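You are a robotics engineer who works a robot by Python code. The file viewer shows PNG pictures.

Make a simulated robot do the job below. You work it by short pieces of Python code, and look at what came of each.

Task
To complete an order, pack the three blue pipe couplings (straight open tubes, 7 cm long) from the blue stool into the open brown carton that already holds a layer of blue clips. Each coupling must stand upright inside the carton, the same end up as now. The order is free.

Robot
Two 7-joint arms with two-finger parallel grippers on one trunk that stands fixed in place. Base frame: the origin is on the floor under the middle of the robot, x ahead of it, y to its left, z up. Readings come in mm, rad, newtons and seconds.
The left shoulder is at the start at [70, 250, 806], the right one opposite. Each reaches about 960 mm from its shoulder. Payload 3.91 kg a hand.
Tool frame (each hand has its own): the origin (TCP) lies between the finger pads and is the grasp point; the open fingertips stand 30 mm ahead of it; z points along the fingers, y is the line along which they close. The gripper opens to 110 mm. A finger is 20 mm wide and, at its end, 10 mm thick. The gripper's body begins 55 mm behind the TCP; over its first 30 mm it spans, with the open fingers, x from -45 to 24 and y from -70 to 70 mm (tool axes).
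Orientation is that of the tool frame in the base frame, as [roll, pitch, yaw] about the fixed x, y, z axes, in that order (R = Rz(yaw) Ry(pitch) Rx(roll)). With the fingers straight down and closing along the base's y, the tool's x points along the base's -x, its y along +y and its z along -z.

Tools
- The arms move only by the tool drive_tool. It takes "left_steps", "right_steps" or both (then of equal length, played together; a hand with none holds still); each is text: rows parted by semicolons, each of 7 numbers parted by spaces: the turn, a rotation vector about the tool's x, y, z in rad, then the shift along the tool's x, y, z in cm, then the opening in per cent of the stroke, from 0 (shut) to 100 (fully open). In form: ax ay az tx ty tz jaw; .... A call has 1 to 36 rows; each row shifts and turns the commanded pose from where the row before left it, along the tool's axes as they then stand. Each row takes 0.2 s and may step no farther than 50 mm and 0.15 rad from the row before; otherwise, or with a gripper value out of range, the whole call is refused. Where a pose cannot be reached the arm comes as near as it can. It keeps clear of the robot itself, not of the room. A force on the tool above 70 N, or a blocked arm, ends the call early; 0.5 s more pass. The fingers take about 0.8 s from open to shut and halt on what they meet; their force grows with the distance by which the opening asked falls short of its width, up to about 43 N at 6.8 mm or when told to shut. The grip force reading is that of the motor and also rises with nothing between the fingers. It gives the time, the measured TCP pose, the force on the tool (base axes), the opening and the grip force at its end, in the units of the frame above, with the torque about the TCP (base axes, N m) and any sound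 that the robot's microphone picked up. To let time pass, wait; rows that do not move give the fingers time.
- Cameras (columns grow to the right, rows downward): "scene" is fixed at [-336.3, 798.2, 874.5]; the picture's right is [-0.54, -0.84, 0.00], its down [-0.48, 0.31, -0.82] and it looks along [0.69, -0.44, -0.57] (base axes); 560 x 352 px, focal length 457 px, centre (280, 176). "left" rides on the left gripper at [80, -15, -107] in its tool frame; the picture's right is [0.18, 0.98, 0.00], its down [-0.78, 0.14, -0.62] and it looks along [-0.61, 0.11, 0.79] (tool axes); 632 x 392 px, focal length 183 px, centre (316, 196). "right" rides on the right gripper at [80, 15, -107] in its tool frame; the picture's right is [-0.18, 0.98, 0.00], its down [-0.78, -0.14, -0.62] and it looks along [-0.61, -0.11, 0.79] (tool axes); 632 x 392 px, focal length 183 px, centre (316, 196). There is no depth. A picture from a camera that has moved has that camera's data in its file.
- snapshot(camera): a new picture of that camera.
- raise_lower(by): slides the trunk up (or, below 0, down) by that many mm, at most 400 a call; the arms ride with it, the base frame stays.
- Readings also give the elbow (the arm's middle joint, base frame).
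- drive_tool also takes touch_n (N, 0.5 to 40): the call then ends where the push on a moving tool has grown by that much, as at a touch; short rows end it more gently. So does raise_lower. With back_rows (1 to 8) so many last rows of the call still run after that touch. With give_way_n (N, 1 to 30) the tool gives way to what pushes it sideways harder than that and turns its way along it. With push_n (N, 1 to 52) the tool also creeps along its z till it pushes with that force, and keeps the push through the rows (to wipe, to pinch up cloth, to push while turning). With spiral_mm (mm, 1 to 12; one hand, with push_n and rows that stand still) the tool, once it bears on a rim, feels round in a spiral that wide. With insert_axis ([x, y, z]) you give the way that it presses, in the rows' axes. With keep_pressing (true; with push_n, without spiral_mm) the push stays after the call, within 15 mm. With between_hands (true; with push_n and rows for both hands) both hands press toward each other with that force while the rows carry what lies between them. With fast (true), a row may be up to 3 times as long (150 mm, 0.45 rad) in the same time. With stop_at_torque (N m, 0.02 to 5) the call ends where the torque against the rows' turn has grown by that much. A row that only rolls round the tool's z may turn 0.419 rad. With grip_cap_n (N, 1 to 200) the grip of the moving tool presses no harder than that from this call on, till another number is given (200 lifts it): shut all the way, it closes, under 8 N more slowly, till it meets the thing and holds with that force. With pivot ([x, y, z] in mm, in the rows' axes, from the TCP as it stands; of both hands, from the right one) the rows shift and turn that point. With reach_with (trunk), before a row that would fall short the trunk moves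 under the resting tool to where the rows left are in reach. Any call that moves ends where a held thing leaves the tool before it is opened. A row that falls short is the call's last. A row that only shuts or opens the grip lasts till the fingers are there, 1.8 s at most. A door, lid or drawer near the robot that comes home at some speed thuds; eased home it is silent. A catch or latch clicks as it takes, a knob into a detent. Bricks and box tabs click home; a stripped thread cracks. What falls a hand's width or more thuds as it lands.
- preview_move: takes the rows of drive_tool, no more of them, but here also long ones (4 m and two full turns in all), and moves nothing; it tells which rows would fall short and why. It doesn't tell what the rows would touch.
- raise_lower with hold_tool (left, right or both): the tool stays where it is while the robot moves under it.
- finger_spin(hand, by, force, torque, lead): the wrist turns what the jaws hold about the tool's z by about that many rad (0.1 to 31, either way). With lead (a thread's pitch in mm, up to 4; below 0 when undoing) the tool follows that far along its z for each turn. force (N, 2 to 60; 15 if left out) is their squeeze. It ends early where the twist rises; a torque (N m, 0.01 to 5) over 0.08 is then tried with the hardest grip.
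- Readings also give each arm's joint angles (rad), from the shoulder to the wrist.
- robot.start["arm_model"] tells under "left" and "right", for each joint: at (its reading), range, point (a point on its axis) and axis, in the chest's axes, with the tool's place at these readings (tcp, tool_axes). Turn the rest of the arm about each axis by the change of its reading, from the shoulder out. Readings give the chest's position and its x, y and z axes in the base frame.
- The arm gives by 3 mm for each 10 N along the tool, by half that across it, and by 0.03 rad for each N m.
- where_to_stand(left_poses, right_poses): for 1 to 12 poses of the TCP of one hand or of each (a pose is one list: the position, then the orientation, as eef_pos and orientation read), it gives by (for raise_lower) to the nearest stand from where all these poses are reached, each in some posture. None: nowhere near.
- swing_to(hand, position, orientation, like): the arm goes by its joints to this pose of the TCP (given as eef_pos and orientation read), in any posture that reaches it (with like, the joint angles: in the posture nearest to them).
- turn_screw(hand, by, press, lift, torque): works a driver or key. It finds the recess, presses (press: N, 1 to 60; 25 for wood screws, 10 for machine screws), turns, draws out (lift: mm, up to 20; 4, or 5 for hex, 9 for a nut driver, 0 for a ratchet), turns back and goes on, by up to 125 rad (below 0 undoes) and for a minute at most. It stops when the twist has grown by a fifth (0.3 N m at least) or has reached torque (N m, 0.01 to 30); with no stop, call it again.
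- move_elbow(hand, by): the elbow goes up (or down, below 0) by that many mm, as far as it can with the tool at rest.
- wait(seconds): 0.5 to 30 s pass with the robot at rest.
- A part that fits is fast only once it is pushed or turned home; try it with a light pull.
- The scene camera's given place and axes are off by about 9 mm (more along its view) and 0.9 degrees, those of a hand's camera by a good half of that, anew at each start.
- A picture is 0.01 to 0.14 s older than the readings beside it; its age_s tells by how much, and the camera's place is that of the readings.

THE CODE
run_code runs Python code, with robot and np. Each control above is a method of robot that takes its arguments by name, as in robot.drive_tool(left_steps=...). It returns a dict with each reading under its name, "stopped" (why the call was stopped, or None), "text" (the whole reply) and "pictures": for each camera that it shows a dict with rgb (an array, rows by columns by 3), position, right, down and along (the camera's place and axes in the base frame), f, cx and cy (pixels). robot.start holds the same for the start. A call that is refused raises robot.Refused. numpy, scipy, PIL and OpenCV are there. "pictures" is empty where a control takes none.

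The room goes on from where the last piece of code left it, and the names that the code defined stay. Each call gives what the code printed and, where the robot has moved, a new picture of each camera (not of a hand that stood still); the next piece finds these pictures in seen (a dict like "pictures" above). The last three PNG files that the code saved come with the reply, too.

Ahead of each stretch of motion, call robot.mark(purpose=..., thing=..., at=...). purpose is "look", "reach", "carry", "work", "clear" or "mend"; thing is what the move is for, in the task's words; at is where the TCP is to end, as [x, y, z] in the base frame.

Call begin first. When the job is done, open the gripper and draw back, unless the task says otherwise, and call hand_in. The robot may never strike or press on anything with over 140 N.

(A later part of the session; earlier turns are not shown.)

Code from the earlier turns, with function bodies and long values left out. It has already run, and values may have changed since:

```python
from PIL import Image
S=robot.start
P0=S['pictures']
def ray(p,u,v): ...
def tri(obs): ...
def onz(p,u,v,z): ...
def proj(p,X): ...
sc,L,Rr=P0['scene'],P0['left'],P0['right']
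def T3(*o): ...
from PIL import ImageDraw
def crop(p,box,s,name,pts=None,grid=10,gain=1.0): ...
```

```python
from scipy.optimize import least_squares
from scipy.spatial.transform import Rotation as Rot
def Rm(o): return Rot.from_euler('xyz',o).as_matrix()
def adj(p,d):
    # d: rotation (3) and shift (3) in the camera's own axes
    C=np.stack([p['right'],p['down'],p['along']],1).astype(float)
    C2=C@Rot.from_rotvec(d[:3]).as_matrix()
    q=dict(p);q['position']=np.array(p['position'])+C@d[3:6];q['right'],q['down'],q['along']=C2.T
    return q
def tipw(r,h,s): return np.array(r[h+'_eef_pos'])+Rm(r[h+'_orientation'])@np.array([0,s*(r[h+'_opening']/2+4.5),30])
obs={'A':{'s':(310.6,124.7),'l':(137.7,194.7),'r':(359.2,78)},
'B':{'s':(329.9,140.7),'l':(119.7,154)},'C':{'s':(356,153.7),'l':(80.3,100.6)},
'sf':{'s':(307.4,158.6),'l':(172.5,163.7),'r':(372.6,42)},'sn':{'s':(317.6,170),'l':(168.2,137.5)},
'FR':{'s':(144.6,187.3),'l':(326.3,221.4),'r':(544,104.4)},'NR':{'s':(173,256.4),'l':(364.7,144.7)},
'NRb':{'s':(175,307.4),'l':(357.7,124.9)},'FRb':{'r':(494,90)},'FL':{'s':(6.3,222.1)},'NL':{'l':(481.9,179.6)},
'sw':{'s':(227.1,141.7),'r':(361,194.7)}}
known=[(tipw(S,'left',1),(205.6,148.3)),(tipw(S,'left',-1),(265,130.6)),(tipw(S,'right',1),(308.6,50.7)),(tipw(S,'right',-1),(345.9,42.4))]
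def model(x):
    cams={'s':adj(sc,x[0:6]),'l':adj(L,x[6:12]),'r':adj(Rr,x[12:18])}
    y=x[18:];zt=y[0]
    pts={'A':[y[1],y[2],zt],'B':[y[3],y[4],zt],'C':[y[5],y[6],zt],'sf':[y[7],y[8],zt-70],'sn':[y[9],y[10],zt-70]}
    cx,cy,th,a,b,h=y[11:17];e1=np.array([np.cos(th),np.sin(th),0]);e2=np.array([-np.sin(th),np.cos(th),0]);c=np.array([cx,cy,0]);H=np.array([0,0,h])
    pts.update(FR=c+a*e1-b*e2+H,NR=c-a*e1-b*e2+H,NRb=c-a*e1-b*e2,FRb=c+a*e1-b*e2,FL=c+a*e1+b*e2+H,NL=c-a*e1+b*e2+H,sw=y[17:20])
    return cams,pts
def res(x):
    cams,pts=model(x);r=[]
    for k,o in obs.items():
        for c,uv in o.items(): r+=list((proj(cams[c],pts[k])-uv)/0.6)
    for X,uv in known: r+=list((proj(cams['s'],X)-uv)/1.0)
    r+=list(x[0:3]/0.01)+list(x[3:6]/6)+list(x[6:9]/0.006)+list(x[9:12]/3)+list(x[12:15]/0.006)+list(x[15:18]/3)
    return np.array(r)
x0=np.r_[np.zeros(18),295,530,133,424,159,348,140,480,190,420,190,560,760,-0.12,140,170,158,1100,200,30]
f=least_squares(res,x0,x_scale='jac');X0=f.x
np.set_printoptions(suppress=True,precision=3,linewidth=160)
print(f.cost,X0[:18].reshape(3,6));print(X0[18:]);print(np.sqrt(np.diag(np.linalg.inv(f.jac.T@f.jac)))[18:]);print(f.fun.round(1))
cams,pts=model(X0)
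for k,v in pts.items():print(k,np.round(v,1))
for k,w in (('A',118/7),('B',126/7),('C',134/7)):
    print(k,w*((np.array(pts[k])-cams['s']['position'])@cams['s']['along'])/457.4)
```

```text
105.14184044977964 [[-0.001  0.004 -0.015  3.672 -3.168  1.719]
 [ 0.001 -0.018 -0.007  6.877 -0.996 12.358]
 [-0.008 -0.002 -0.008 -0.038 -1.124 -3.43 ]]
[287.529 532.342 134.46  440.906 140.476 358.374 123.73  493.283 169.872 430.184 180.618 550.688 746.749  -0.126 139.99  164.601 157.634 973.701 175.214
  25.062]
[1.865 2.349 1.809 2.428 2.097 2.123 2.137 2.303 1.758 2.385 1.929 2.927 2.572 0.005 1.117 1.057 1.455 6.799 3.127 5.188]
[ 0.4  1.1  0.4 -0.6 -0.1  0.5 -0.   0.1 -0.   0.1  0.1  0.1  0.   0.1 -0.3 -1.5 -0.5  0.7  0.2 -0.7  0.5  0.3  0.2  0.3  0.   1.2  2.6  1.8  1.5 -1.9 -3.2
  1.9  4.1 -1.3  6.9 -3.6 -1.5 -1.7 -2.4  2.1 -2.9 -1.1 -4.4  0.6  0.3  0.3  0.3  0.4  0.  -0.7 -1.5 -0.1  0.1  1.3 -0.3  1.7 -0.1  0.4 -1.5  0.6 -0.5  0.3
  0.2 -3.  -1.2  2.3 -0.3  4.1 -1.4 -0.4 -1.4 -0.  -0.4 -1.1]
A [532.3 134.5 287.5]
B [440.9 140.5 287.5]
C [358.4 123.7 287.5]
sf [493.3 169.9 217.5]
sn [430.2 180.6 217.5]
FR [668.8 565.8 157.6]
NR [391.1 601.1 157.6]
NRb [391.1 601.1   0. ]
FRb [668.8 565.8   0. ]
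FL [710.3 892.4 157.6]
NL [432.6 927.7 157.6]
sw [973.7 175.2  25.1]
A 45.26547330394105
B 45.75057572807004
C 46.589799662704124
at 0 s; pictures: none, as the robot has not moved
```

```python
def model(x):
    cams={'s':adj(sc,x[0:6]),'l':adj(L,x[6:12]),'r':adj(Rr,x[12:18])}
    y=x[18:];zt=y[0]
    pts={'A':[y[1],y[2],zt],'B':[y[3],y[4],zt],'C':[y[5],y[6],zt],'sf':[y[7],y[8],zt-70],'sn':[y[9],y[10],zt-70]}
    h=y[11]
    pts.update(FR=[*y[12:14],h],NR=[*y[14:16],h],NRb=[*y[16:18],0],FRb=[*y[18:20],0],FL=[*y[20:22],h],NL=[*y[22:24],h],sw=y[24:27])
    return cams,pts
x0=np.r_[np.zeros(18),295,530,133,424,159,348,140,480,190,420,190,158,668,565,391,601,391,601,668,565,710,892,432,927,1000,200,30]
f=least_squares(res,x0,x_scale='jac');X0=f.x
print(f.cost,X0[:18].reshape(3,6));print(np.sqrt(np.diag(np.linalg.inv(f.jac.T@f.jac)))[18:]);print(f.fun.round(1))
cams,pts=model(X0)
for k,v in pts.items():print(k,np.round(v,1))
for k,w in (('A',118/7),('B',126/7),('C',134/7)):
    print(k,w*((np.array(pts[k])-cams['s']['position'])@cams['s']['along'])/457.4)
for z in (0,5,15,25,35,45):
    print(z,onz(cams['s'],205/7,175+615/7,z),onz(cams['s'],1030/7,175+412/7,z),onz(cams['s'],310/7,175+603/7,z),onz(cams['l'],315+822/7,115+382/7,z),onz(cams['l'],315+715/7,115+415/7,z))
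```

```text
8.547895822629934 [[-0.005  0.005 -0.008  0.168 -6.055  2.232]
 [-0.004  0.005  0.002  0.322 -1.131  4.947]
 [ 0.002  0.004 -0.003 -0.067 -0.827 -2.261]]
[2.148 2.515 1.989 2.549 2.304 2.207 2.423 2.472 1.977 2.485 2.098 2.603 3.652 2.422 2.651 2.239 3.02  2.732 4.063 4.187 5.953 3.599 3.895 5.548 7.616 3.465
 5.925]
[ 0.1  0.8  0.3 -0.5 -0.2  0.4  0.1 -0.2  0.1 -0.1  0.4 -0.4  0.2 -0.1 -0.7 -1.3 -0.4  0.2  0.1 -0.5  0.5  0.1  0.2  0.2  0.1  0.1  0.   0.7 -0.  -0.2 -0.7
 -0.1 -0.6 -0.6  0.1  0.2 -0.   0.2 -0.  -0.  -0.   0.  -0.  -0.   0.4  0.3  0.4  0.5  1.  -0.3 -0.8 -0.1 -0.1  0.4 -0.6  0.5 -0.5  0.5 -0.8  0.  -1.   0.4
 -0.7  0.8  0.3  0.1 -0.4  1.6  0.3  0.7 -0.5 -0.  -0.3 -0.8]
A [530.4 137.4 287.2]
B [438.9 143.1 287.2]
C [356.7 126.5 287.2]
sf [491.  173.6 217.2]
sn [428.7 183.6 217.2]
FR [667.1 566.9 162.4]
NR [391.  600.3 162.4]
NRb [392.6 614.9   0. ]
FRb [662.6 576.7   0. ]
FL [705.6 889.4 162.4]
NL [429.9 952.6 162.4]
sw [963.8 179.7  29. ]
A 45.14311591038737
B 45.63502207389892
C 46.481925709225564
0 [731.  881.1   0. ] [676.2 583.3   0. ] [716.8 847.   -0. ] [496.1 934.4   0. ] [524.5 889.6   0. ]
5 [724.9 880.6   5. ] [670.5 584.5   5. ] [710.8 846.7   5. ] [493.9 930.2   5. ] [522.1 885.9   5. ]
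15 [712.8 879.6  15. ] [659. 587.  15.] [698.9 846.1  15. ] [489.6 922.   15. ] [517.2 878.4  15. ]
25 [700.7 878.7  25. ] [647.5 589.4  25. ] [686.9 845.5  25. ] [485.2 913.8  25. ] [512.4 870.9  25. ]
35 [688.6 877.7  35. ] [636.  591.8  35. ] [675.  844.9  35. ] [480.8 905.5  35. ] [507.5 863.5  35. ]
45 [676.5 876.7  45. ] [624.5 594.2  45. ] [663.1 844.3  45. ] [476.5 897.3  45. ] [502.7 856.   45. ]
at 0 s; pictures: none, as the robot has not moved
```

```python
def ori(yaw): return [np.pi,0,np.pi+yaw]
picks=[[530,137,267],[439,143,267],[357,126,267]]
for yaw in (-0.12,0.4,0.8,1.45):
  for places in ([[550,680,70],[550,750,70],[550,820,70]],[[500,720,70],[555,713,70],[610,706,70]],[[530,675,70],[535,745,70],[595,700,70]]):
    r=robot.where_to_stand(left_poses=[p+ori(-0.12) for p in picks]+[p+ori(yaw) for p in places])
    print(yaw,places,r['text'])
```

```text
-0.12 [[550, 680, 70], [550, 750, 70], [550, 820, 70]] by: None
-0.12 [[500, 720, 70], [555, 713, 70], [610, 706, 70]] by: None
-0.12 [[530, 675, 70], [535, 745, 70], [595, 700, 70]] by: None
0.4 [[550, 680, 70], [550, 750, 70], [550, 820, 70]] by: None
0.4 [[500, 720, 70], [555, 713, 70], [610, 706, 70]] by: None
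0.4 [[530, 675, 70], [535, 745, 70], [595, 700, 70]] by: None
0.8 [[550, 680, 70], [550, 750, 70], [550, 820, 70]] by: None
0.8 [[500, 720, 70], [555, 713, 70], [610, 706, 70]] by: None
0.8 [[530, 675, 70], [535, 745, 70], [595, 700, 70]] by: None
1.45 [[550, 680, 70], [550, 750, 70], [550, 820, 70]] by: None
1.45 [[500, 720, 70], [555, 713, 70], [610, 706, 70]] by: None
1.45 [[530, 675, 70], [535, 745, 70], [595, 700, 70]] by: None
at 0 s; pictures: scene
```

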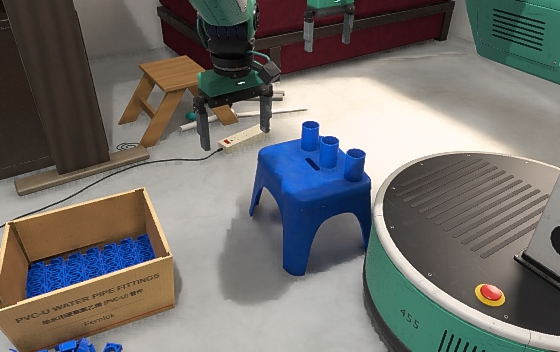

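```python
print(Rm(ori(0)).round(2), Rm(S['left_orientation']).round(2))
for p in picks:
    print(p,[robot.where_to_stand(left_poses=[p+ori(y)])['text'] for y in (-0.12,0.4)])
for p in ([460,670,70],[460,740,70],[460,800,70],[500,670,70],[500,720,70],[530,675,70],[535,745,70],[595,680,70],[550,820,70]):
    print(p,[robot.where_to_stand(left_poses=[p+ori(y)])['text'] for y in (-0.12,0.8,-1.69)])
```

```text
[[-1.  0.  0.]
 [ 0.  1.  0.]
 [ 0.  0. -1.]] [[-1. -0. -0.]
 [-0.  1. -0.]
 [ 0. -0. -1.]]
[530, 137, 267] ['by: 100.0', 'by: 100.0']
[439, 143, 267] ['by: 0.0', 'by: 0.0']
[357, 126, 267] ['by: 0.0', 'by: 0.0']
[460, 670, 70] ['by: -200.0', 'by: -200.0', 'by: -200.0']
[460, 740, 70] ['by: -200.0', 'by: -200.0', 'by: -200.0']
[460, 800, 70] ['by: None', 'by: None', 'by: None']
[500, 670, 70] ['by: -200.0', 'by: -200.0', 'by: -200.0']
[500, 720, 70] ['by: -200.0', 'by: -200.0', 'by: -200.0']
[530, 675, 70] ['by: -200.0', 'by: -200.0', 'by: -200.0']
[535, 745, 70] ['by: None', 'by: None', 'by: None']
[595, 680, 70] ['by: None', 'by: None', 'by: None']
[550, 820, 70] ['by: None', 'by: None', 'by: None']
at 0 s; pictures: scene
```

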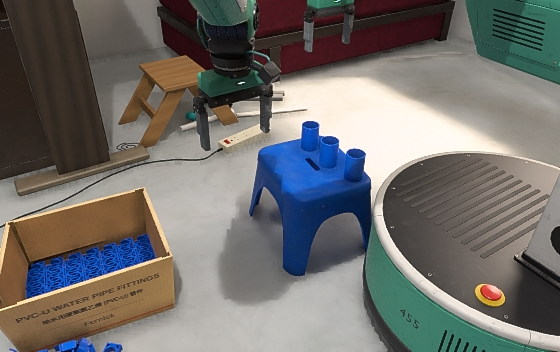

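```python
cur=S
def pose(r,h): return np.array(r[h+'_eef_pos'],float),Rm(r[h+'_orientation'])
def curve(pts,rad=60):
    pts=[np.array(p,float) for p in pts];out=[pts[0]]
    for i in range(1,len(pts)-1):
        a,b,c=pts[i-1:i+2];la,lc=np.linalg.norm(a-b),np.linalg.norm(c-b)
        ra=min(rad,la*(0.6 if i==1 else 0.5));rc=min(rad,lc*(0.6 if i==len(pts)-2 else 0.5))
        p,q=b+(a-b)/la*ra,b+(c-b)/lc*rc
        out+=[(1-t)**2*p+2*t*(1-t)*b+t*t*q for t in np.linspace(0,1,15)]
    out.append(pts[-1]);return np.array(out)
def plan(r,h,via,Rend,jaw,n=None,vmax=42,rad=60,jaw0=None,rotspan=(0,1)):
    p0,R0=pose(r,h);c=curve([p0]+list(via),rad)
    s=np.r_[0,np.cumsum(np.linalg.norm(np.diff(c,axis=0),axis=1))]
    def prof(n):
        w=np.minimum(1,np.minimum(np.arange(1,n+1),np.arange(n,0,-1))/3);return np.cumsum(w)/w.sum()
    if n is None:
        n=2
        while np.diff(np.r_[0,prof(n)]).max()*s[-1]>vmax:n+=1
    u=prof(n);Pw=np.stack([np.interp(u*s[-1],s,c[:,k]) for k in range(3)],1)
    rv=Rot.from_matrix(R0.T@(R0 if Rend is None else Rend)).as_rotvec()
    rows=[];p,R=p0,R0
    for ui,q in zip(u,Pw):
        Rn=R0@Rot.from_rotvec(rv*np.clip((ui-rotspan[0])/(rotspan[1]-rotspan[0]),0,1)).as_matrix()
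        j=jaw if jaw0 is None else jaw0+(jaw-jaw0)*ui
        rows.append([*Rot.from_matrix(R.T@Rn).as_rotvec(),*(R.T@(q-p)/10),j]);p,R=q,Rn
    return rows,Pw
def txt(rows): return '; '.join(' '.join(f'{v:.4f}' for v in r) for r in rows)
def brief(r):
    print('stopped:',r['stopped'])
    for k in ('clock','left_eef_pos','left_orientation','left_force','left_opening','left_finger_force','left_joint angles','left_elbow','right_eef_pos','right_elbow','trunk travel left (down, up)'): print(' ',k,r.get(k))
RG=Rm(ori(-0.12))
lr,lp=plan(cur,'left',[[357,126.5,482]],RG,70,jaw0=100)
rr,rp=plan(cur,'right',[[590,-150,505]],None,100,n=len(lr))
print(len(lr));print(robot.preview_move(left_steps=txt(lr),right_steps=txt(rr))['text'])
# size of the hand camera's housing
pl,Rl=pose(S,'left')
for t in ([80,-15,-107],[80,-15,-97],[90,-15,-97],[110,-15,-120]): print(t,proj(cams['s'],pl+Rl@np.array(t)))
```

```text
11
every row is in reach
[80, -15, -107] [265.08   82.109]
[80, -15, -97] [265.157  88.092]
[90, -15, -97] [268.498  90.366]
[110, -15, -120] [275.393  80.854]
at 0 s; pictures: scene
```

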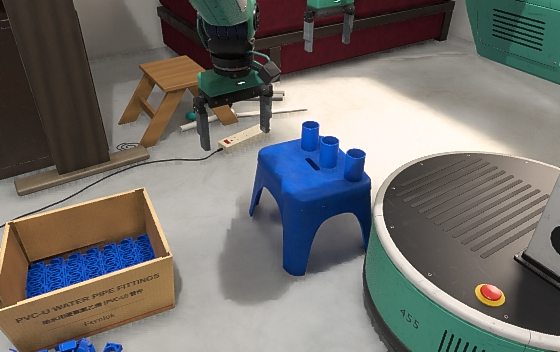

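```python
robot.mark(purpose='reach',thing='nearest blue pipe coupling on the stool',at=[357,126,274])
cur=robot.drive_tool(left_steps=txt(lr),right_steps=txt(rr));brief(cur)
V1=cur
print(cur['pictures'].keys())
```

```text
stopped: None
  clock 3.5
  left_eef_pos [355.5, 125.1, 482.4]
  left_orientation [-3.141, -0.002, 3.022]
  left_force [-0.3, 0.1, 0.5]
  left_opening 77.8
  left_finger_force 0.0
  left_joint angles [0.906, 0.684, -1.332, 2.344, 1.061, -1.768, 1.426]
  left_elbow [324.2, 488.4, 611.4]
  right_eef_pos [588.5, -150.3, 506.2]
  right_elbow [398.0, -467.8, 725.9]
  trunk travel left (down, up) [-241.0, 699.0]
dict_keys([])
at 3 s; pictures: scene, right, left
```

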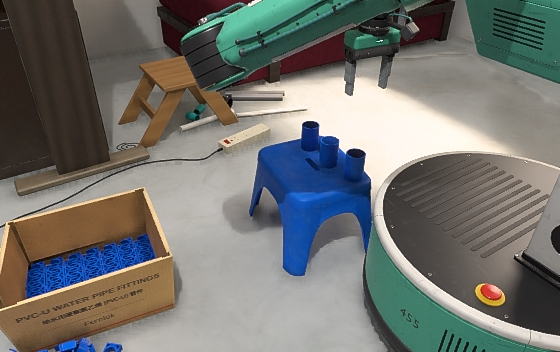

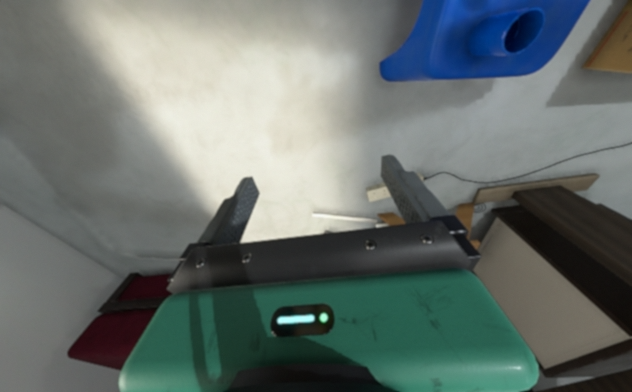

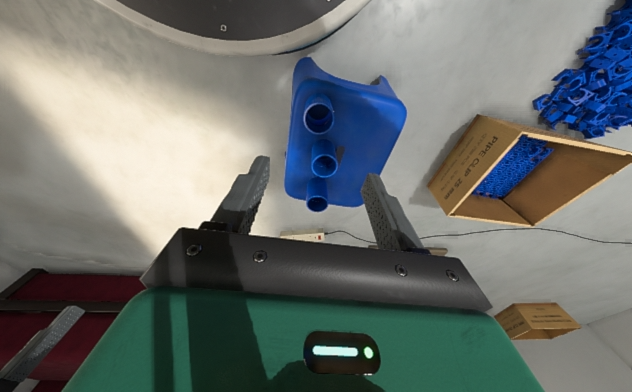

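```python
L1=seen['left'];R1=seen['right'];S1=seen['scene']
def circ(c,r=23,n=36): return np.array(c)+np.stack([r*np.cos(np.linspace(0,2*np.pi,n,endpoint=False)),r*np.sin(np.linspace(0,2*np.pi,n,endpoint=False)),np.zeros(n)],1)
crop(L1,(275,85,375,220),9,'a.png',pts=np.concatenate([proj(adj(L1,X0[6:12]),circ(pts[k])) for k in 'ABC']),gain=1.5)
cur=robot.raise_lower(by=-120);brief(cur);V2=cur
L2=robot.snapshot(camera='left')['pictures']['left']
crop(L2,(265,120,375,250),9,'b.png',pts=np.concatenate([proj(adj(L2,X0[6:12]),circ(pts[k])) for k in 'ABC']),gain=1.5)
```

```text
stopped: None
  clock 5.5
  left_eef_pos [356.6, 124.3, 362.4]
  left_orientation [-3.141, -0.002, 3.022]
  left_force [-0.8, -0.1, -0.5]
  left_opening 77.8
  left_finger_force 0.1
  left_joint angles [0.906, 0.686, -1.328, 2.34, 1.061, -1.768, 1.422]
  left_elbow [324.4, 485.1, 489.9]
  right_eef_pos [589.0, -152.8, 385.2]
  right_elbow [396.8, -470.2, 604.8]
  trunk travel left (down, up) [-121.0, 819.0]
at 5 s; pictures: scene, right, left, a.png, b.png
```

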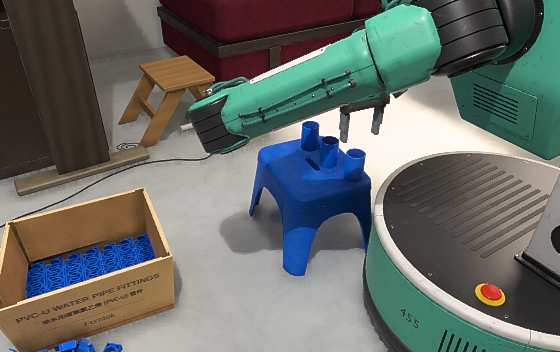

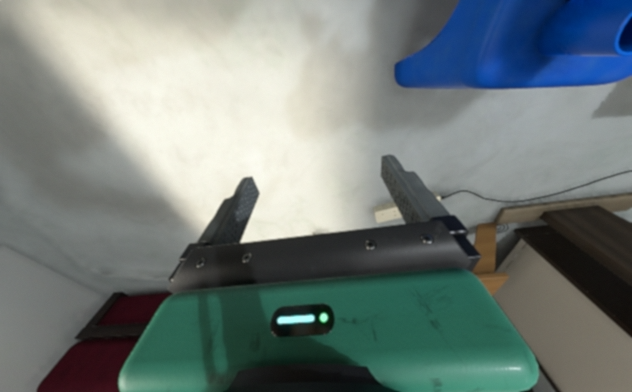

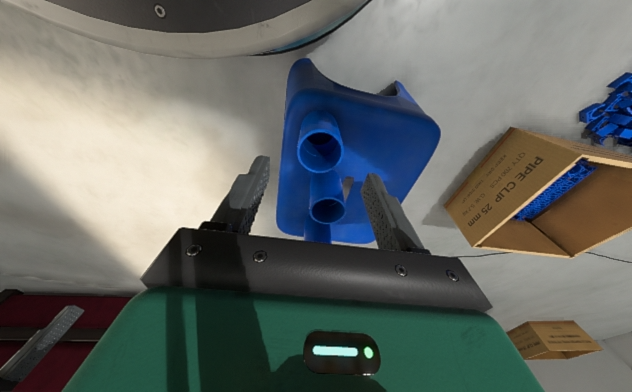

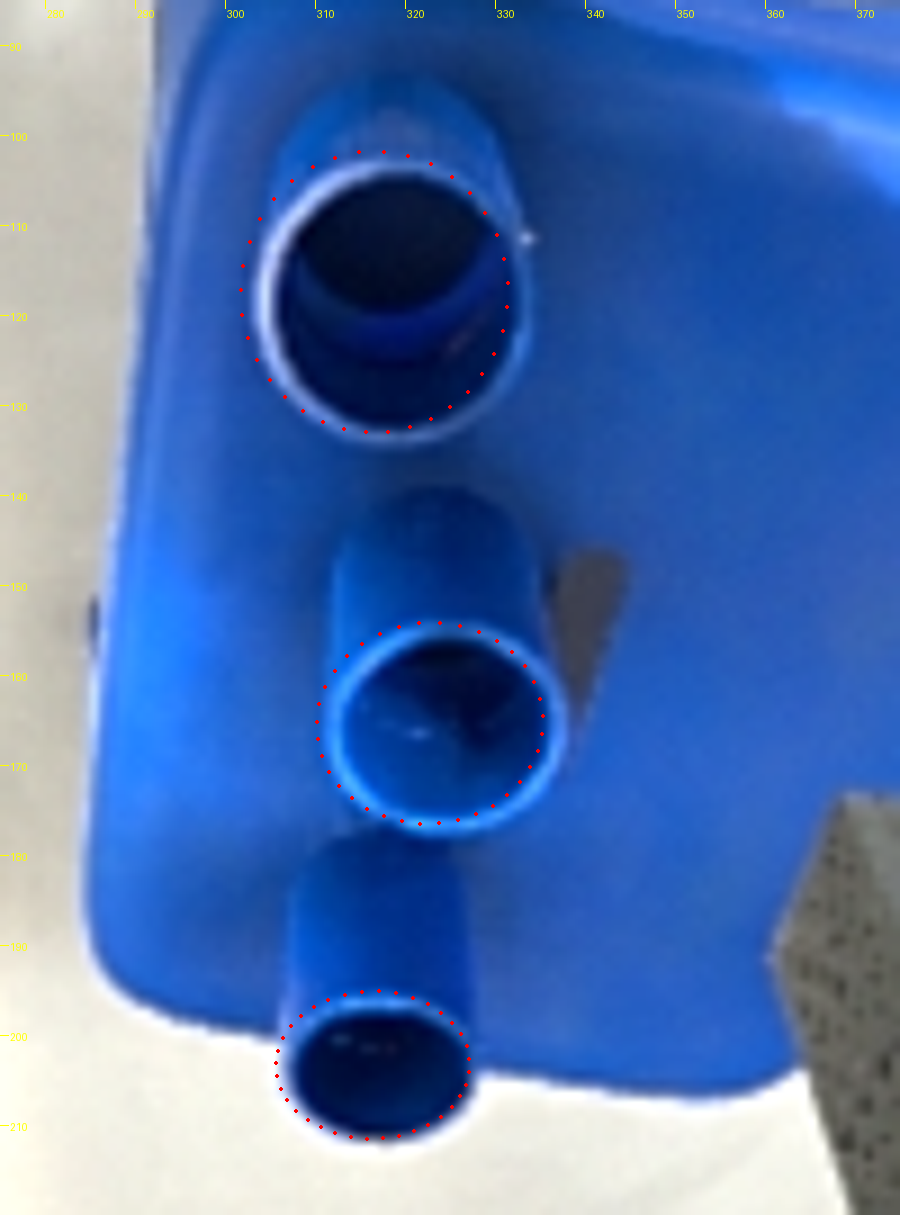

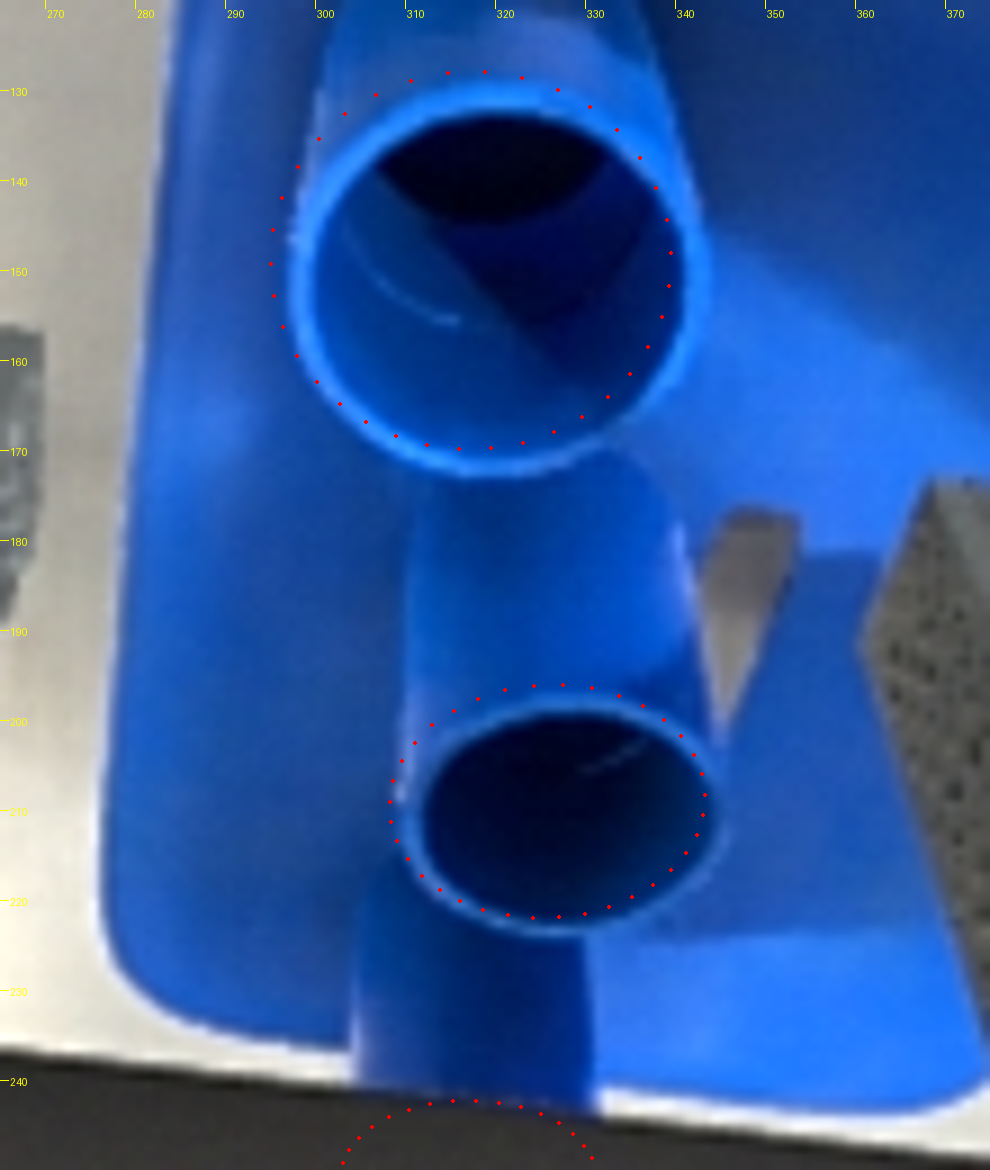

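```python
obs['C'].update(l1=(275+393/9,85+301/9),l2=(265+499/9,120+281/9))
obs['B'].update(l1=(275+447/9,85+727/9),l2=(265+565/9,120+819/9))
obs['A'].update(l1=(275+381/9,85+1071/9))
obs['sn'].update(l1=(275+590/9,85+548/9),l2=(265+762/9,120+509/9))
model0=model
def model(x):
    cams,pts=model0(x);cams['l1']=adj(L1,x[6:12]);cams['l2']=adj(L2,x[6:12]);return cams,pts
def res2(x):
    r=list(res(x[:-2]));c=adj(L2,x[6:12]);p,R=pose(V2,'left')
    for s,uv in ((-1,(269.7,157)),(1,(368.4,173.3))):
        r+=list((proj(c,p+R@np.array([x[-2],s*38.9,x[-1]]))-uv)/0.8)
    r+=[(x[-2]-9)/2,(x[-1]-30)/1.5]
    return np.array(r)
f=least_squares(res2,np.r_[X0,9,30],x_scale='jac');X1=f.x[:-2]
print(f.cost,X1[:18].reshape(3,6),f.x[-2:]);print(np.sqrt(np.diag(np.linalg.inv(f.jac.T@f.jac)))[18:]);print(f.fun.round(1))
cams,pts=model(X1)
for k,v in pts.items():print(k,np.round(v,1))
print('dia',(712-288)/9*((np.array(pts['C'])-cams['l2']['position'])@cams['l2']['along'])/182.7)
crop(L2,(215,140,435,260),6,'a.png',gain=1.6)
```

```text
16.255804798161364 [[-0.004  0.007 -0.008 -1.177 -5.892  6.323]
 [-0.007  0.005  0.002 -1.968 -2.704  7.638]
 [ 0.001  0.002 -0.003  0.102 -0.961 -1.487]] [ 9.368 27.955]
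[1.379 1.877 1.104 1.7   0.819 1.512 0.712 1.943 1.249 1.726 1.006 2.21  3.073 1.928 2.163 1.588 2.479 1.995 3.619 3.372 5.088 2.975 2.812 4.304 6.844 2.881
 5.525 1.38  1.2  ]
[ 0.   0.9  0.2 -0.2 -0.1  0.3 -0.1 -0.2 -0.2  0.1  0.4  0.1 -0.8  0.3  0.1 -0.7 -0.1 -0.   0.5 -0.2 -0.2 -0.3 -0.3  0.1 -0.7 -1.1 -0.5  0.2  0.1 -0.5  1.2
  0.  -1.2 -0.   1.4  0.9  0.5  0.5  0.1  0.2  0.2  0.6 -0.1 -0.2 -0.4 -0.2 -0.2 -0.4  0.2 -0.   0.3  0.2  0.   0.  -0.   0.   0.  -0.   0.4  0.3  0.3  0.4
  0.7 -0.3 -0.8 -0.2 -0.1  0.1 -0.5  0.2 -0.4  0.7 -0.8 -0.2 -1.   1.1 -1.2  0.8  0.3 -0.7 -0.9  2.5  0.2  0.4 -0.5  0.  -0.3 -0.5  0.7  0.3 -1.  -0.6  0.2
 -1.4]
A [530.8 136.9 286.6]
B [439.4 143.4 286.6]
C [357.3 127.2 286.6]
sf [491.6 172.9 216.6]
sn [429.5 181.5 216.6]
FR [667.9 565.  161.6]
NR [392.5 598.1 161.6]
NRb [394.2 612.8   0. ]
FRb [663.3 574.2   0. ]
FL [706.4 886.6 161.6]
NL [431.1 948.7 161.6]
sw [963.9 177.9  28.7]
dia 48.308151279729245
at 5 s; pictures: a.png
```

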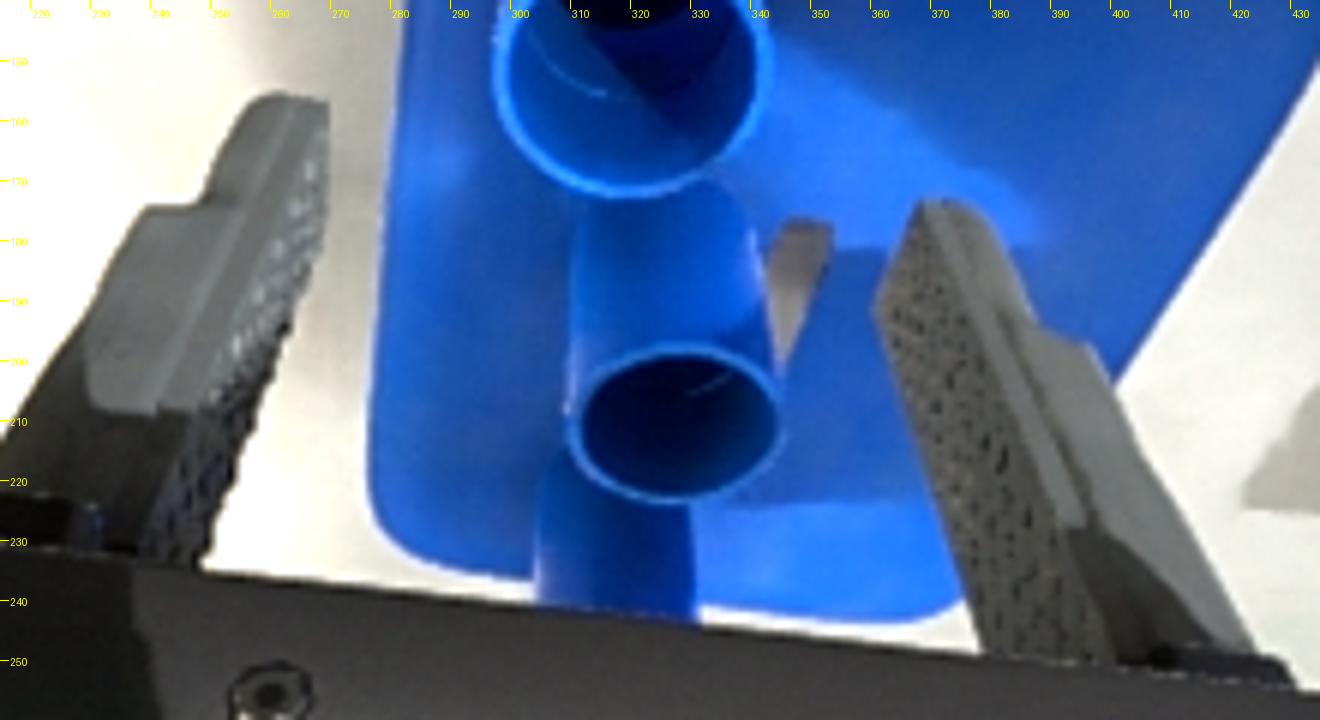

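```python
lr,lp=plan(cur,'left',[[357.3,127.2,273]],RG,70,vmax=28)
print(robot.preview_move(left_steps=txt(lr))['text'])
cur=robot.drive_tool(left_steps=txt(lr));brief(cur)
L3=robot.snapshot(camera='left')['pictures']['left']
def handview(p,r,c,name):
    a=adj(p,X1[6:12]);crop(p,(215,130,435,270),6,name,pts=proj(a,circ(c,23.5)),gain=1.6)
handview(L3,cur,pts['C'],'a.png')
```

```text
every row is in reach
stopped: None
  clock 6.9
  left_eef_pos [355.9, 127.8, 272.3]
  left_orientation [3.14, -0.003, 3.022]
  left_force [0.0, 0.3, 0.1]
  left_opening 77.8
  left_finger_force 0.0
  left_joint angles [0.777, 0.7, -1.428, 2.21, 0.862, -1.613, 1.332]
  left_elbow [297.7, 489.7, 460.6]
  right_eef_pos [589.0, -152.7, 384.8]
  right_elbow [396.8, -470.2, 604.8]
  trunk travel left (down, up) [-121.0, 819.0]
at 7 s; pictures: scene, left, a.png
```

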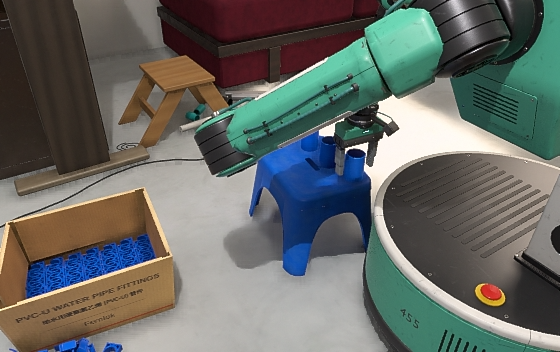

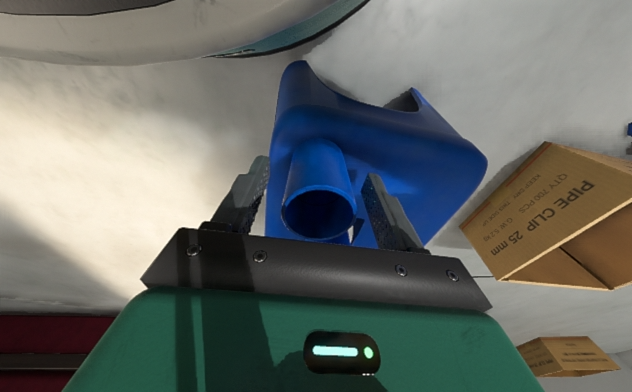

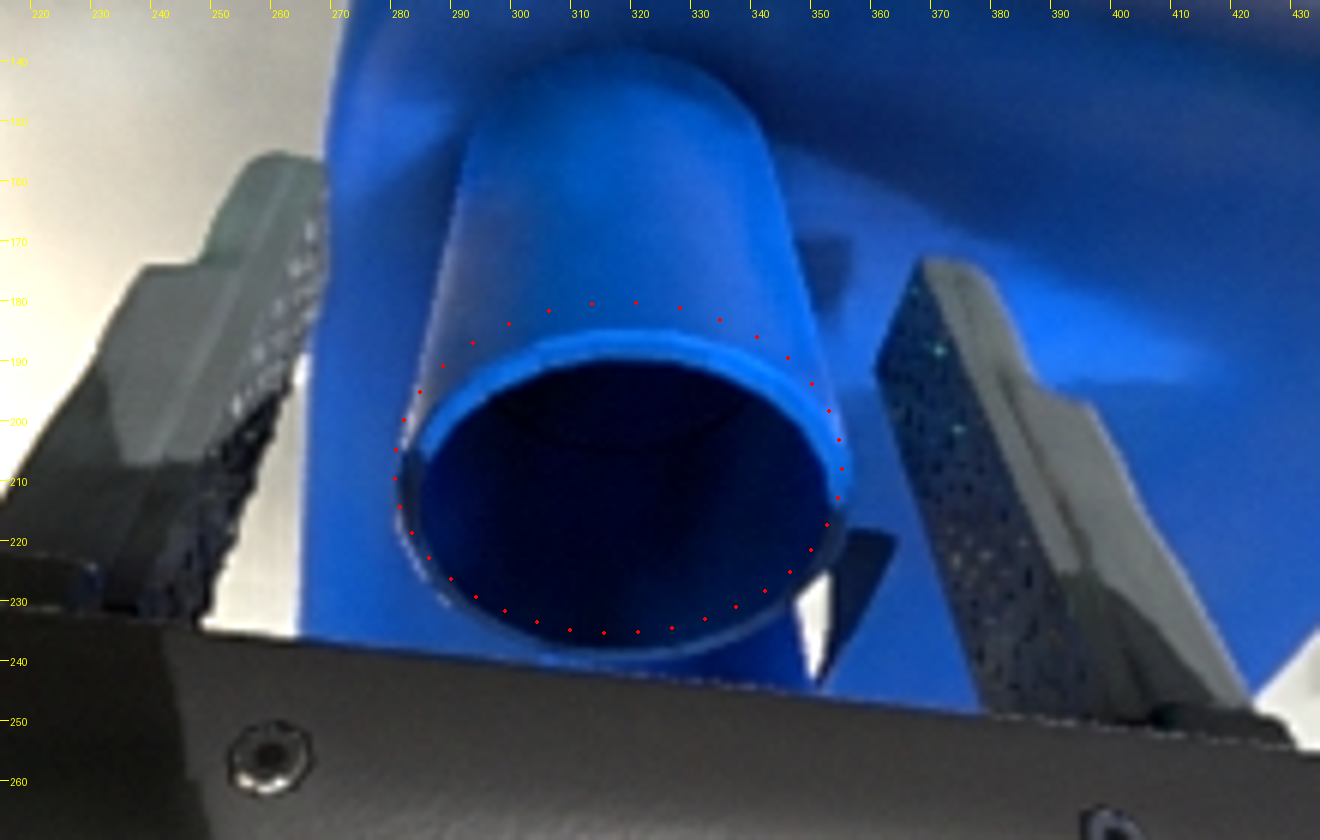

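```python
V3=cur
def bb(box,s,l,t,r,b): return np.array([box[0]+l/s,box[1]+t/s,box[0]+r/s,box[1]+b/s])
rings=[(L3,'C',bb((215,130),6,396,328,851,659)),
(L2,'C',bb((265,120),9,288,84,712,478)),(L2,'B',bb((265,120),9,398,694,732,940)),
(L1,'C',bb((275,85),9,255,157,533,445)),(L1,'B',bb((275,85),9,327,620,568,835)),(L1,'A',bb((275,85),9,282,994,479,1146)),
(L,'C',bb((50,30),6,54,313,307,532)),(L,'B',bb((50,30),6,320,669,516,824)),(L,'A',bb((50,30),6,446,934,607,1043))]
obs_bak={k:dict(v) for k,v in obs.items()}
for k in 'ABC':
    for c in ('l','l1','l2'): obs[k].pop(c,None)
def res3(x):
    r=list(res(x[:-3]));c=adj(L2,x[6:12]);p,R=pose(V2,'left');cams,pts=model(x[:-3])
    for s,sx,uv in ((-1,1,(269.7,157)),(1,1,(368.4,173.3)),(1,-1,(360.5,191))):
        r+=list((proj(c,p+R@np.array([sx*x[-3],s*38.9,x[-2]]))-uv)/1.0)
    r+=[(x[-3]-9)/2,(x[-2]-30)/1.5]
    for P,k,b in rings:
        uv=proj(adj(P,x[6:12]),circ(pts[k],x[-1],180));r+=list((np.r_[uv.min(0),uv.max(0)]-b)/0.6)
    return np.array(r)
f=least_squares(res3,np.r_[X1,9,30,23.5],x_scale='jac');X1=f.x[:-3]
print(f.cost,X1[:18].reshape(3,6),f.x[-3:]);print(np.sqrt(np.diag(np.linalg.inv(f.jac.T@f.jac)))[18:]);print(f.fun.round(1))
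cams,pts=model(X1)
for k,v in pts.items():print(k,np.round(v,1))
```

```text
23.717599820020776 [[-0.002  0.007 -0.007 -1.482 -4.981  8.412]
 [-0.012  0.003  0.002 -1.767 -4.026  7.896]
 [ 0.     0.002 -0.003  0.04  -0.19  -1.332]] [ 9.398 28.764 23.903]
[1.249 1.346 0.844 1.121 0.638 0.958 0.502 1.478 1.075 1.231 0.833 2.166 2.684 1.649 1.803 1.335 1.964 1.65  3.218 3.213 4.68  2.653 2.385 3.626 6.48  2.725
 5.434 0.571 1.155 0.161]
[ 0.   0.8 -0.1  0.5 -0.3 -0.  -0.6 -0.3 -0.6 -1.2 -0.5  0.6  0.1 -0.7  1.6  0.1 -1.5 -0.   1.7  0.7  0.7  1.   0.1  0.1  0.2  0.4 -0.2 -0.2 -0.4 -0.3 -0.2
 -0.4  0.1 -0.   0.1  0.1 -0.  -0.  -0.  -0.   0.   0.   0.4  0.4  0.4  0.5  0.6 -0.  -0.7  0.  -0.   0.4 -0.4  0.4 -0.2  0.7 -0.7 -0.2 -0.8  1.4 -2.   0.4
  0.3 -0.6 -1.3  2.6  0.1  0.3 -0.4  0.  -0.1 -0.4  0.8  0.4 -0.8 -0.4 -0.5  0.   0.2 -0.8 -0.5 -0.5 -0.5 -1.2  0.6  0.7  0.1  0.3  0.8  0.7  0.1 -0.3  0.1
 -0.8  0.6  0.2 -0.1  0.7 -0.9 -0.3 -0.4 -0.1  0.6  0.  -0.1  0.5  0.5  0.6 -0.6 -0.3  0.5 -0.8 -0.6 -0.5  0.6  0. ]
A [532.  136.5 287.4]
B [440.5 143.3 287.4]
C [358.9 127.6 287.4]
sf [492.6 172.6 217.4]
sn [429.9 181.2 217.4]
FR [669.1 564.2 162.5]
NR [393.5 597.4 162.5]
NRb [396.4 611.9   0. ]
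FRb [665.  574.2   0. ]
FL [707.3 885.3 162.5]
NL [432.7 947.  162.5]
sw [964.6 177.3  30.4]
at 7 s; pictures: none, as the robot has not moved
```

```python
cur=robot.drive_tool(left_steps='0 0 0 0 0 0 0',grip_cap_n=20);brief(cur)
e1=np.array([np.cos(-0.12),np.sin(-0.12),0]);e2=np.array([-e1[1],e1[0],0]);NR=np.array([393.5,597.4,0])
def box(a,b,z): return NR+a*e1+b*e2+[0,0,z]
p,_=pose(cur,'left');GC=cur
lr,lp=plan(cur,'left',[p+[0,0,85],box(183,100,285)],RG,0,rad=55)
print(lp.round());print(robot.preview_move(left_steps=txt(lr))['text'])
```

```text
stopped: None
  clock 9.5
  left_eef_pos [356.7, 126.9, 272.4]
  left_orientation [3.141, 0.003, 3.026]
  left_force [0.2, -0.3, 0.4]
  left_opening 46.0
  left_finger_force 16.8
  left_joint angles [0.775, 0.702, -1.426, 2.211, 0.855, -1.611, 1.332]
  left_elbow [296.4, 490.7, 460.6]
  right_eef_pos [589.0, -152.7, 384.7]
  right_elbow [394.6, -468.2, 601.7]
  trunk travel left (down, up) [-121.0, 819.0]
[[357. 127. 286.]
 [357. 127. 314.]
 [365. 146. 347.]
 [380. 183. 350.]
 [396. 221. 345.]
 [412. 259. 340.]
 [428. 297. 335.]
 [444. 335. 330.]
 [460. 372. 325.]
 [476. 410. 320.]
 [492. 448. 315.]
 [508. 486. 310.]
 [524. 524. 305.]
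 [539. 561. 300.]
 [555. 599. 295.]
 [571. 637. 290.]
 [582. 662. 287.]
 [587. 675. 285.]]
every row is in reach
at 10 s; pictures: scene, left
```

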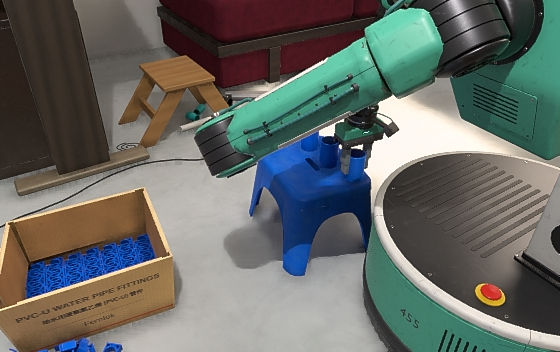

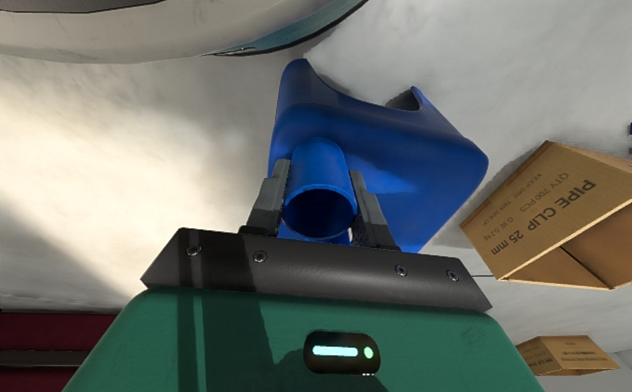

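```python
LG=seen['left']
t=robot.preview_move(left_steps=txt(lr+[[0,0,0,0,0,2.5,0]]*4))['text'];print(t)
if 'every row is in reach' in t:
    robot.mark(purpose='carry',thing='first blue pipe coupling into the carton',at=box(183,100,78).round().tolist())
    cur=robot.drive_tool(left_steps=txt(lr));brief(cur)
```

```text
every row is in reach
stopped: None
  clock 13.6
  left_eef_pos [591.7, 672.9, 286.1]
  left_orientation [3.138, 0.004, 3.015]
  left_force [-0.2, -0.8, -0.1]
  left_opening 45.5
  left_finger_force 21.3
  left_joint angles [0.955, 1.087, -1.14, 0.969, 1.412, -1.306, -0.286]
  left_elbow [240.6, 595.6, 576.2]
  right_eef_pos [588.9, -152.3, 384.9]
  right_elbow [397.3, -470.3, 601.9]
  trunk travel left (down, up) [-121.0, 819.0]
at 14 s; pictures: scene, left
```

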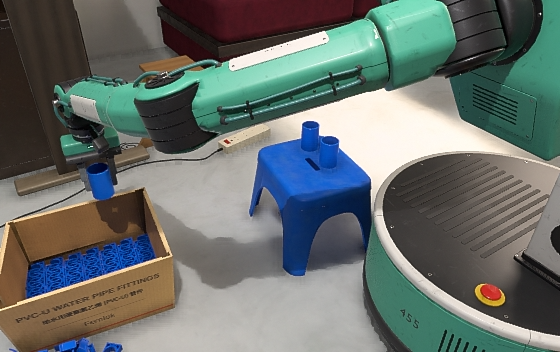

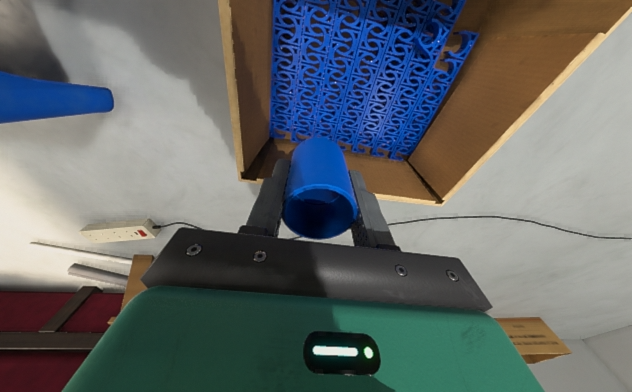

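```python
L4=seen['left'];a4=adj(L4,X1[6:12])
ov=np.concatenate([proj(a4,circ(box(a,100,24),24)) for a in (66,126,186)]+[proj(a4,np.array([pts['FR'],pts['FL']]))])
crop(L4,(205,0,495,215),5,'a.png',pts=ov,gain=1.3)
```

```text
at 14 s; pictures: a.png
```

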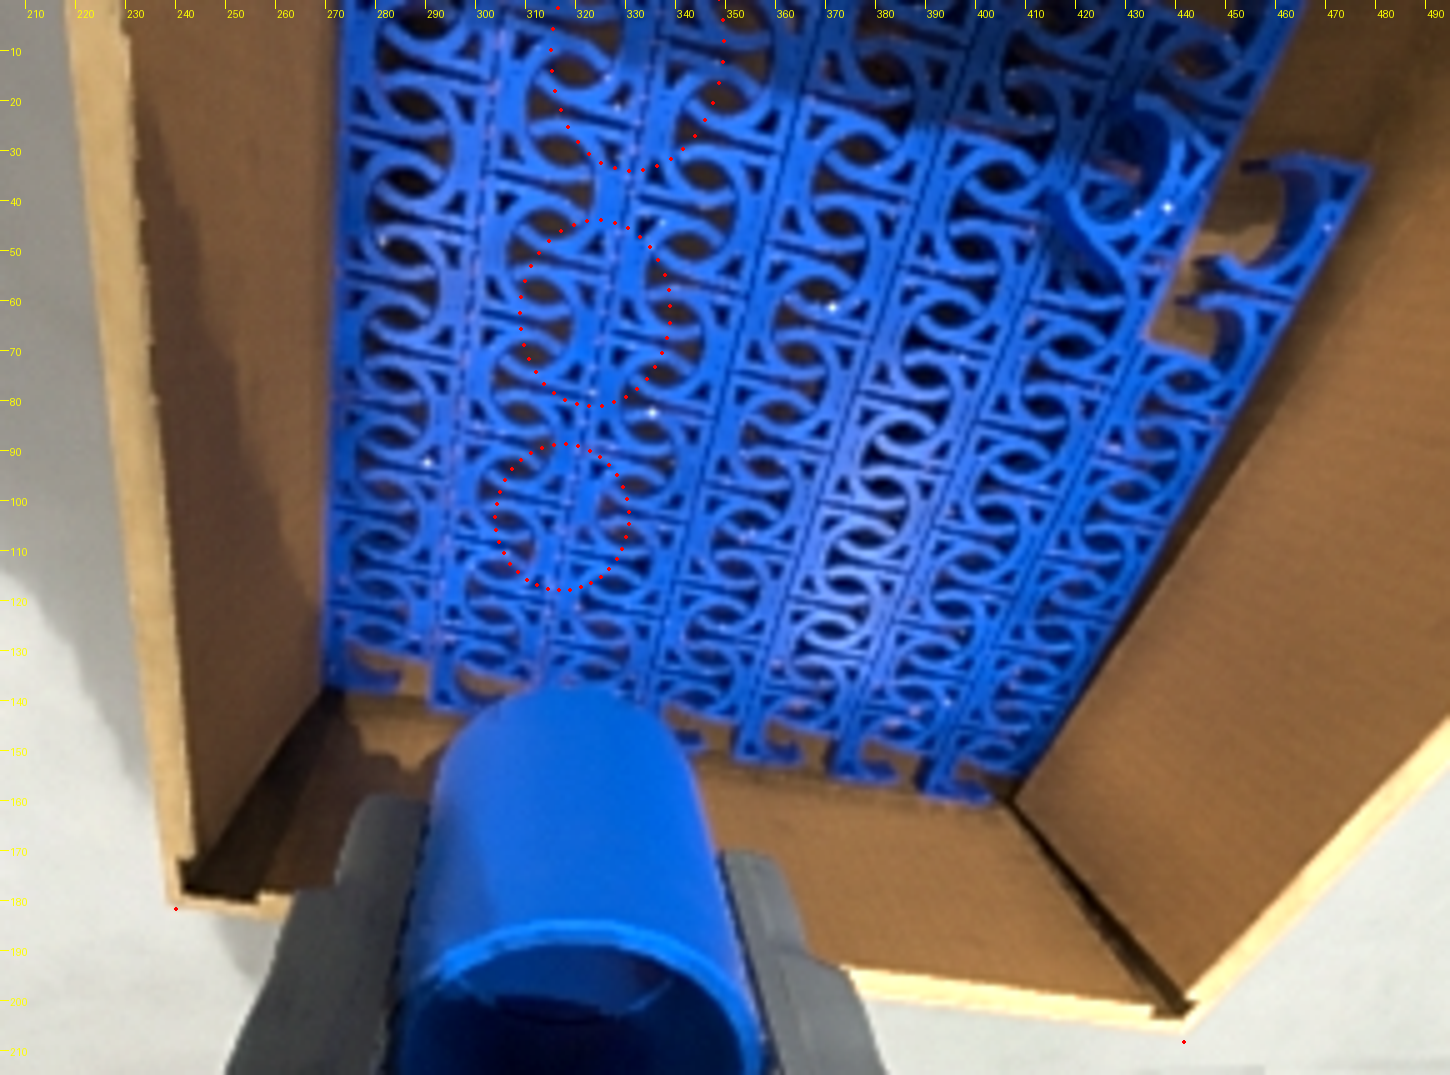

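```python
print(tri([(cams['s'],147.1,233.9),(a4,270,138)]),tri([(cams['s'],310/7,175+603/7),(a4,388.6,158.6)]),tri([(cams['s'],565/7,175+541/7),(a4,205+733/5,762/5)]))
print(tri([(cams['s'],*obs['FR']['s']),(a4,205+168/5,907/5)]),tri([(cams['s'],*obs['FL']['s']),(a4,205+1184/5,1033/5)]))
print('inner rim right',onz(a4,205+130/5,1,162),onz(a4,205+165/5,470/5,162),onz(a4,205+195/5,860/5,162))
cur=robot.raise_lower(by=-118);brief(cur)
```

```text
(array([659.6, 582.7,  17.3]), [1.6, 1.6]) (array([695.1, 840.1,  18.5]), [2.3, 2.3]) (array([684.7, 754.9,  15. ]), [0.7, 0.7])
(array([666.1, 564.3, 165.4]), [0.8, 0.8]) (array([704.9, 884.7, 162.7]), [1.2, 1.2])
inner rim right [485.2 594.5 162. ] [554.5 585.5 162. ] [652.4 572.8 162. ]
stopped: None
  clock 15.6
  left_eef_pos [592.5, 673.4, 168.3]
  left_orientation [3.138, 0.004, 3.015]
  left_force [-0.3, -0.5, 0.6]
  left_opening 45.5
  left_finger_force 20.5
  left_joint angles [0.981, 1.091, -1.182, 0.967, 1.433, -1.299, -0.286]
  left_elbow [244.4, 598.1, 462.0]
  right_eef_pos [589.9, -152.2, 267.0]
  right_elbow [397.0, -465.8, 484.6]
  trunk travel left (down, up) [-3.0, 937.0]
at 16 s; pictures: scene, right, left
```

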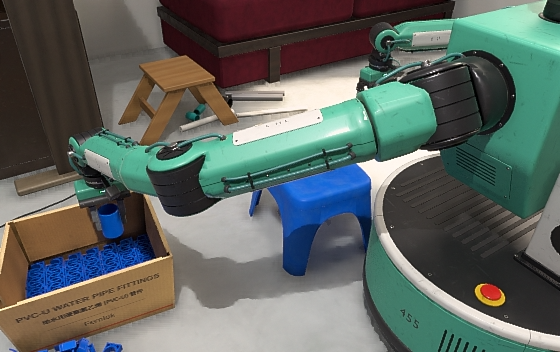

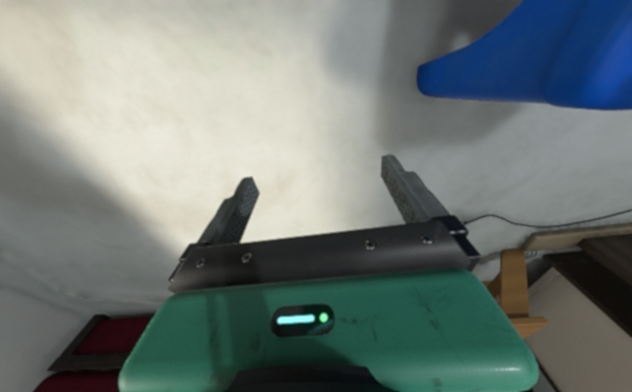

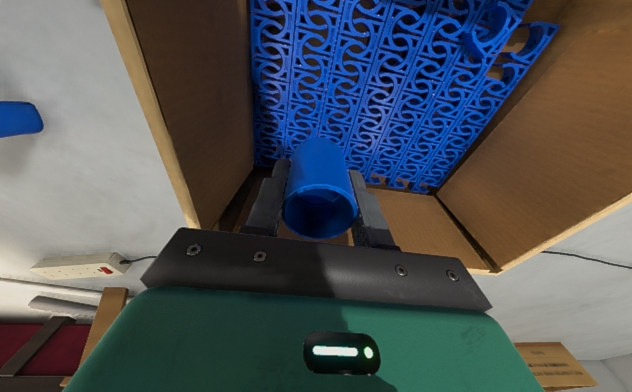

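```python
lr,lp=plan(cur,'left',[[591,674,90]],None,0,vmax=26)
cur=robot.drive_tool(left_steps=txt(lr));brief(cur)
if cur['stopped'] is None and np.linalg.norm(cur['left_force'])<3:
    cur=robot.drive_tool(left_steps=txt([[0,0,0,0,0,0.25,0]]*11),touch_n=2.5);brief(cur);print(cur['text'])
```

```text
stopped: None
  clock 17.8
  left_eef_pos [588.9, 673.0, 89.8]
  left_orientation [3.138, 0.004, 3.015]
  left_force [-0.5, 1.5, -0.2]
  left_opening 45.5
  left_finger_force 21.2
  left_joint angles [0.89, 0.979, -1.168, 0.789, 1.433, -1.182, -0.367]
  left_elbow [260.1, 572.3, 421.2]
  right_eef_pos [589.1, -150.4, 267.0]
  right_elbow [397.0, -465.8, 484.6]
  trunk travel left (down, up) [-3.0, 937.0]
stopped: stopped in row 9 (left hand): the force on the tool changed by as much as was asked; the commanded pose now lies on the row's line, as far along as the tool got
  clock 20.1
  left_eef_pos [589.5, 672.7, 72.4]
  left_orientation [3.138, 0.004, 3.015]
  left_force [-0.4, 0.0, 0.1]
  left_opening 45.5
  left_finger_force 20.3
  left_joint angles [0.876, 0.944, -1.161, 0.731, 1.433, -1.161, -0.394]
  left_elbow [266.7, 564.8, 413.8]
  right_eef_pos [589.1, -150.3, 266.8]
  right_elbow [397.0, -465.8, 484.6]
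  trunk travel left (down, up) [-2.0, 938.0]
clock: 20.1
left_eef_pos: [589.5, 672.7, 72.4]
left_orientation: [3.138, 0.004, 3.015]
left_force: [-0.4, 0.0, 0.1]
left_wrist_torque: [-0.04, -0.01, -0.01]
left_opening: 45.5
left_finger_force: 20.3
left_joint angles: [0.876, 0.944, -1.161, 0.731, 1.433, -1.161, -0.394]
left_elbow: [266.7, 564.8, 413.8]
right_eef_pos: [589.1, -150.3, 266.8]
right_orientation: [-3.14, -0.003, 3.14]
right_force: [-0.1, 0.2, -0.2]
right_wrist_torque: [-0.03, 0.01, -0.02]
right_opening: 110.2
right_finger_force: 0.0
right_joint angles: [1.319, 0.623, -1.508, 1.703, -1.787, 1.515, -2.061]
right_elbow: [397.0, -465.8, 484.6]
left joints allow a turn about the tool's z of: [2.618, -3.316]
trunk travel left (down, up): [-2.0, 938.0]
chest position: [2.7, -0.1, 568.2]
chest axes: [[1.0, 0.0, -0.0039], [0.0, 1.0, -0.0012], [0.0039, 0.0012, 1.0]]
stopped in row 9 (left hand): the force on the tool changed by as much as was asked; the commanded pose now lies on the row's line, as far along as the tool got
at 20 s; pictures: scene, left
```

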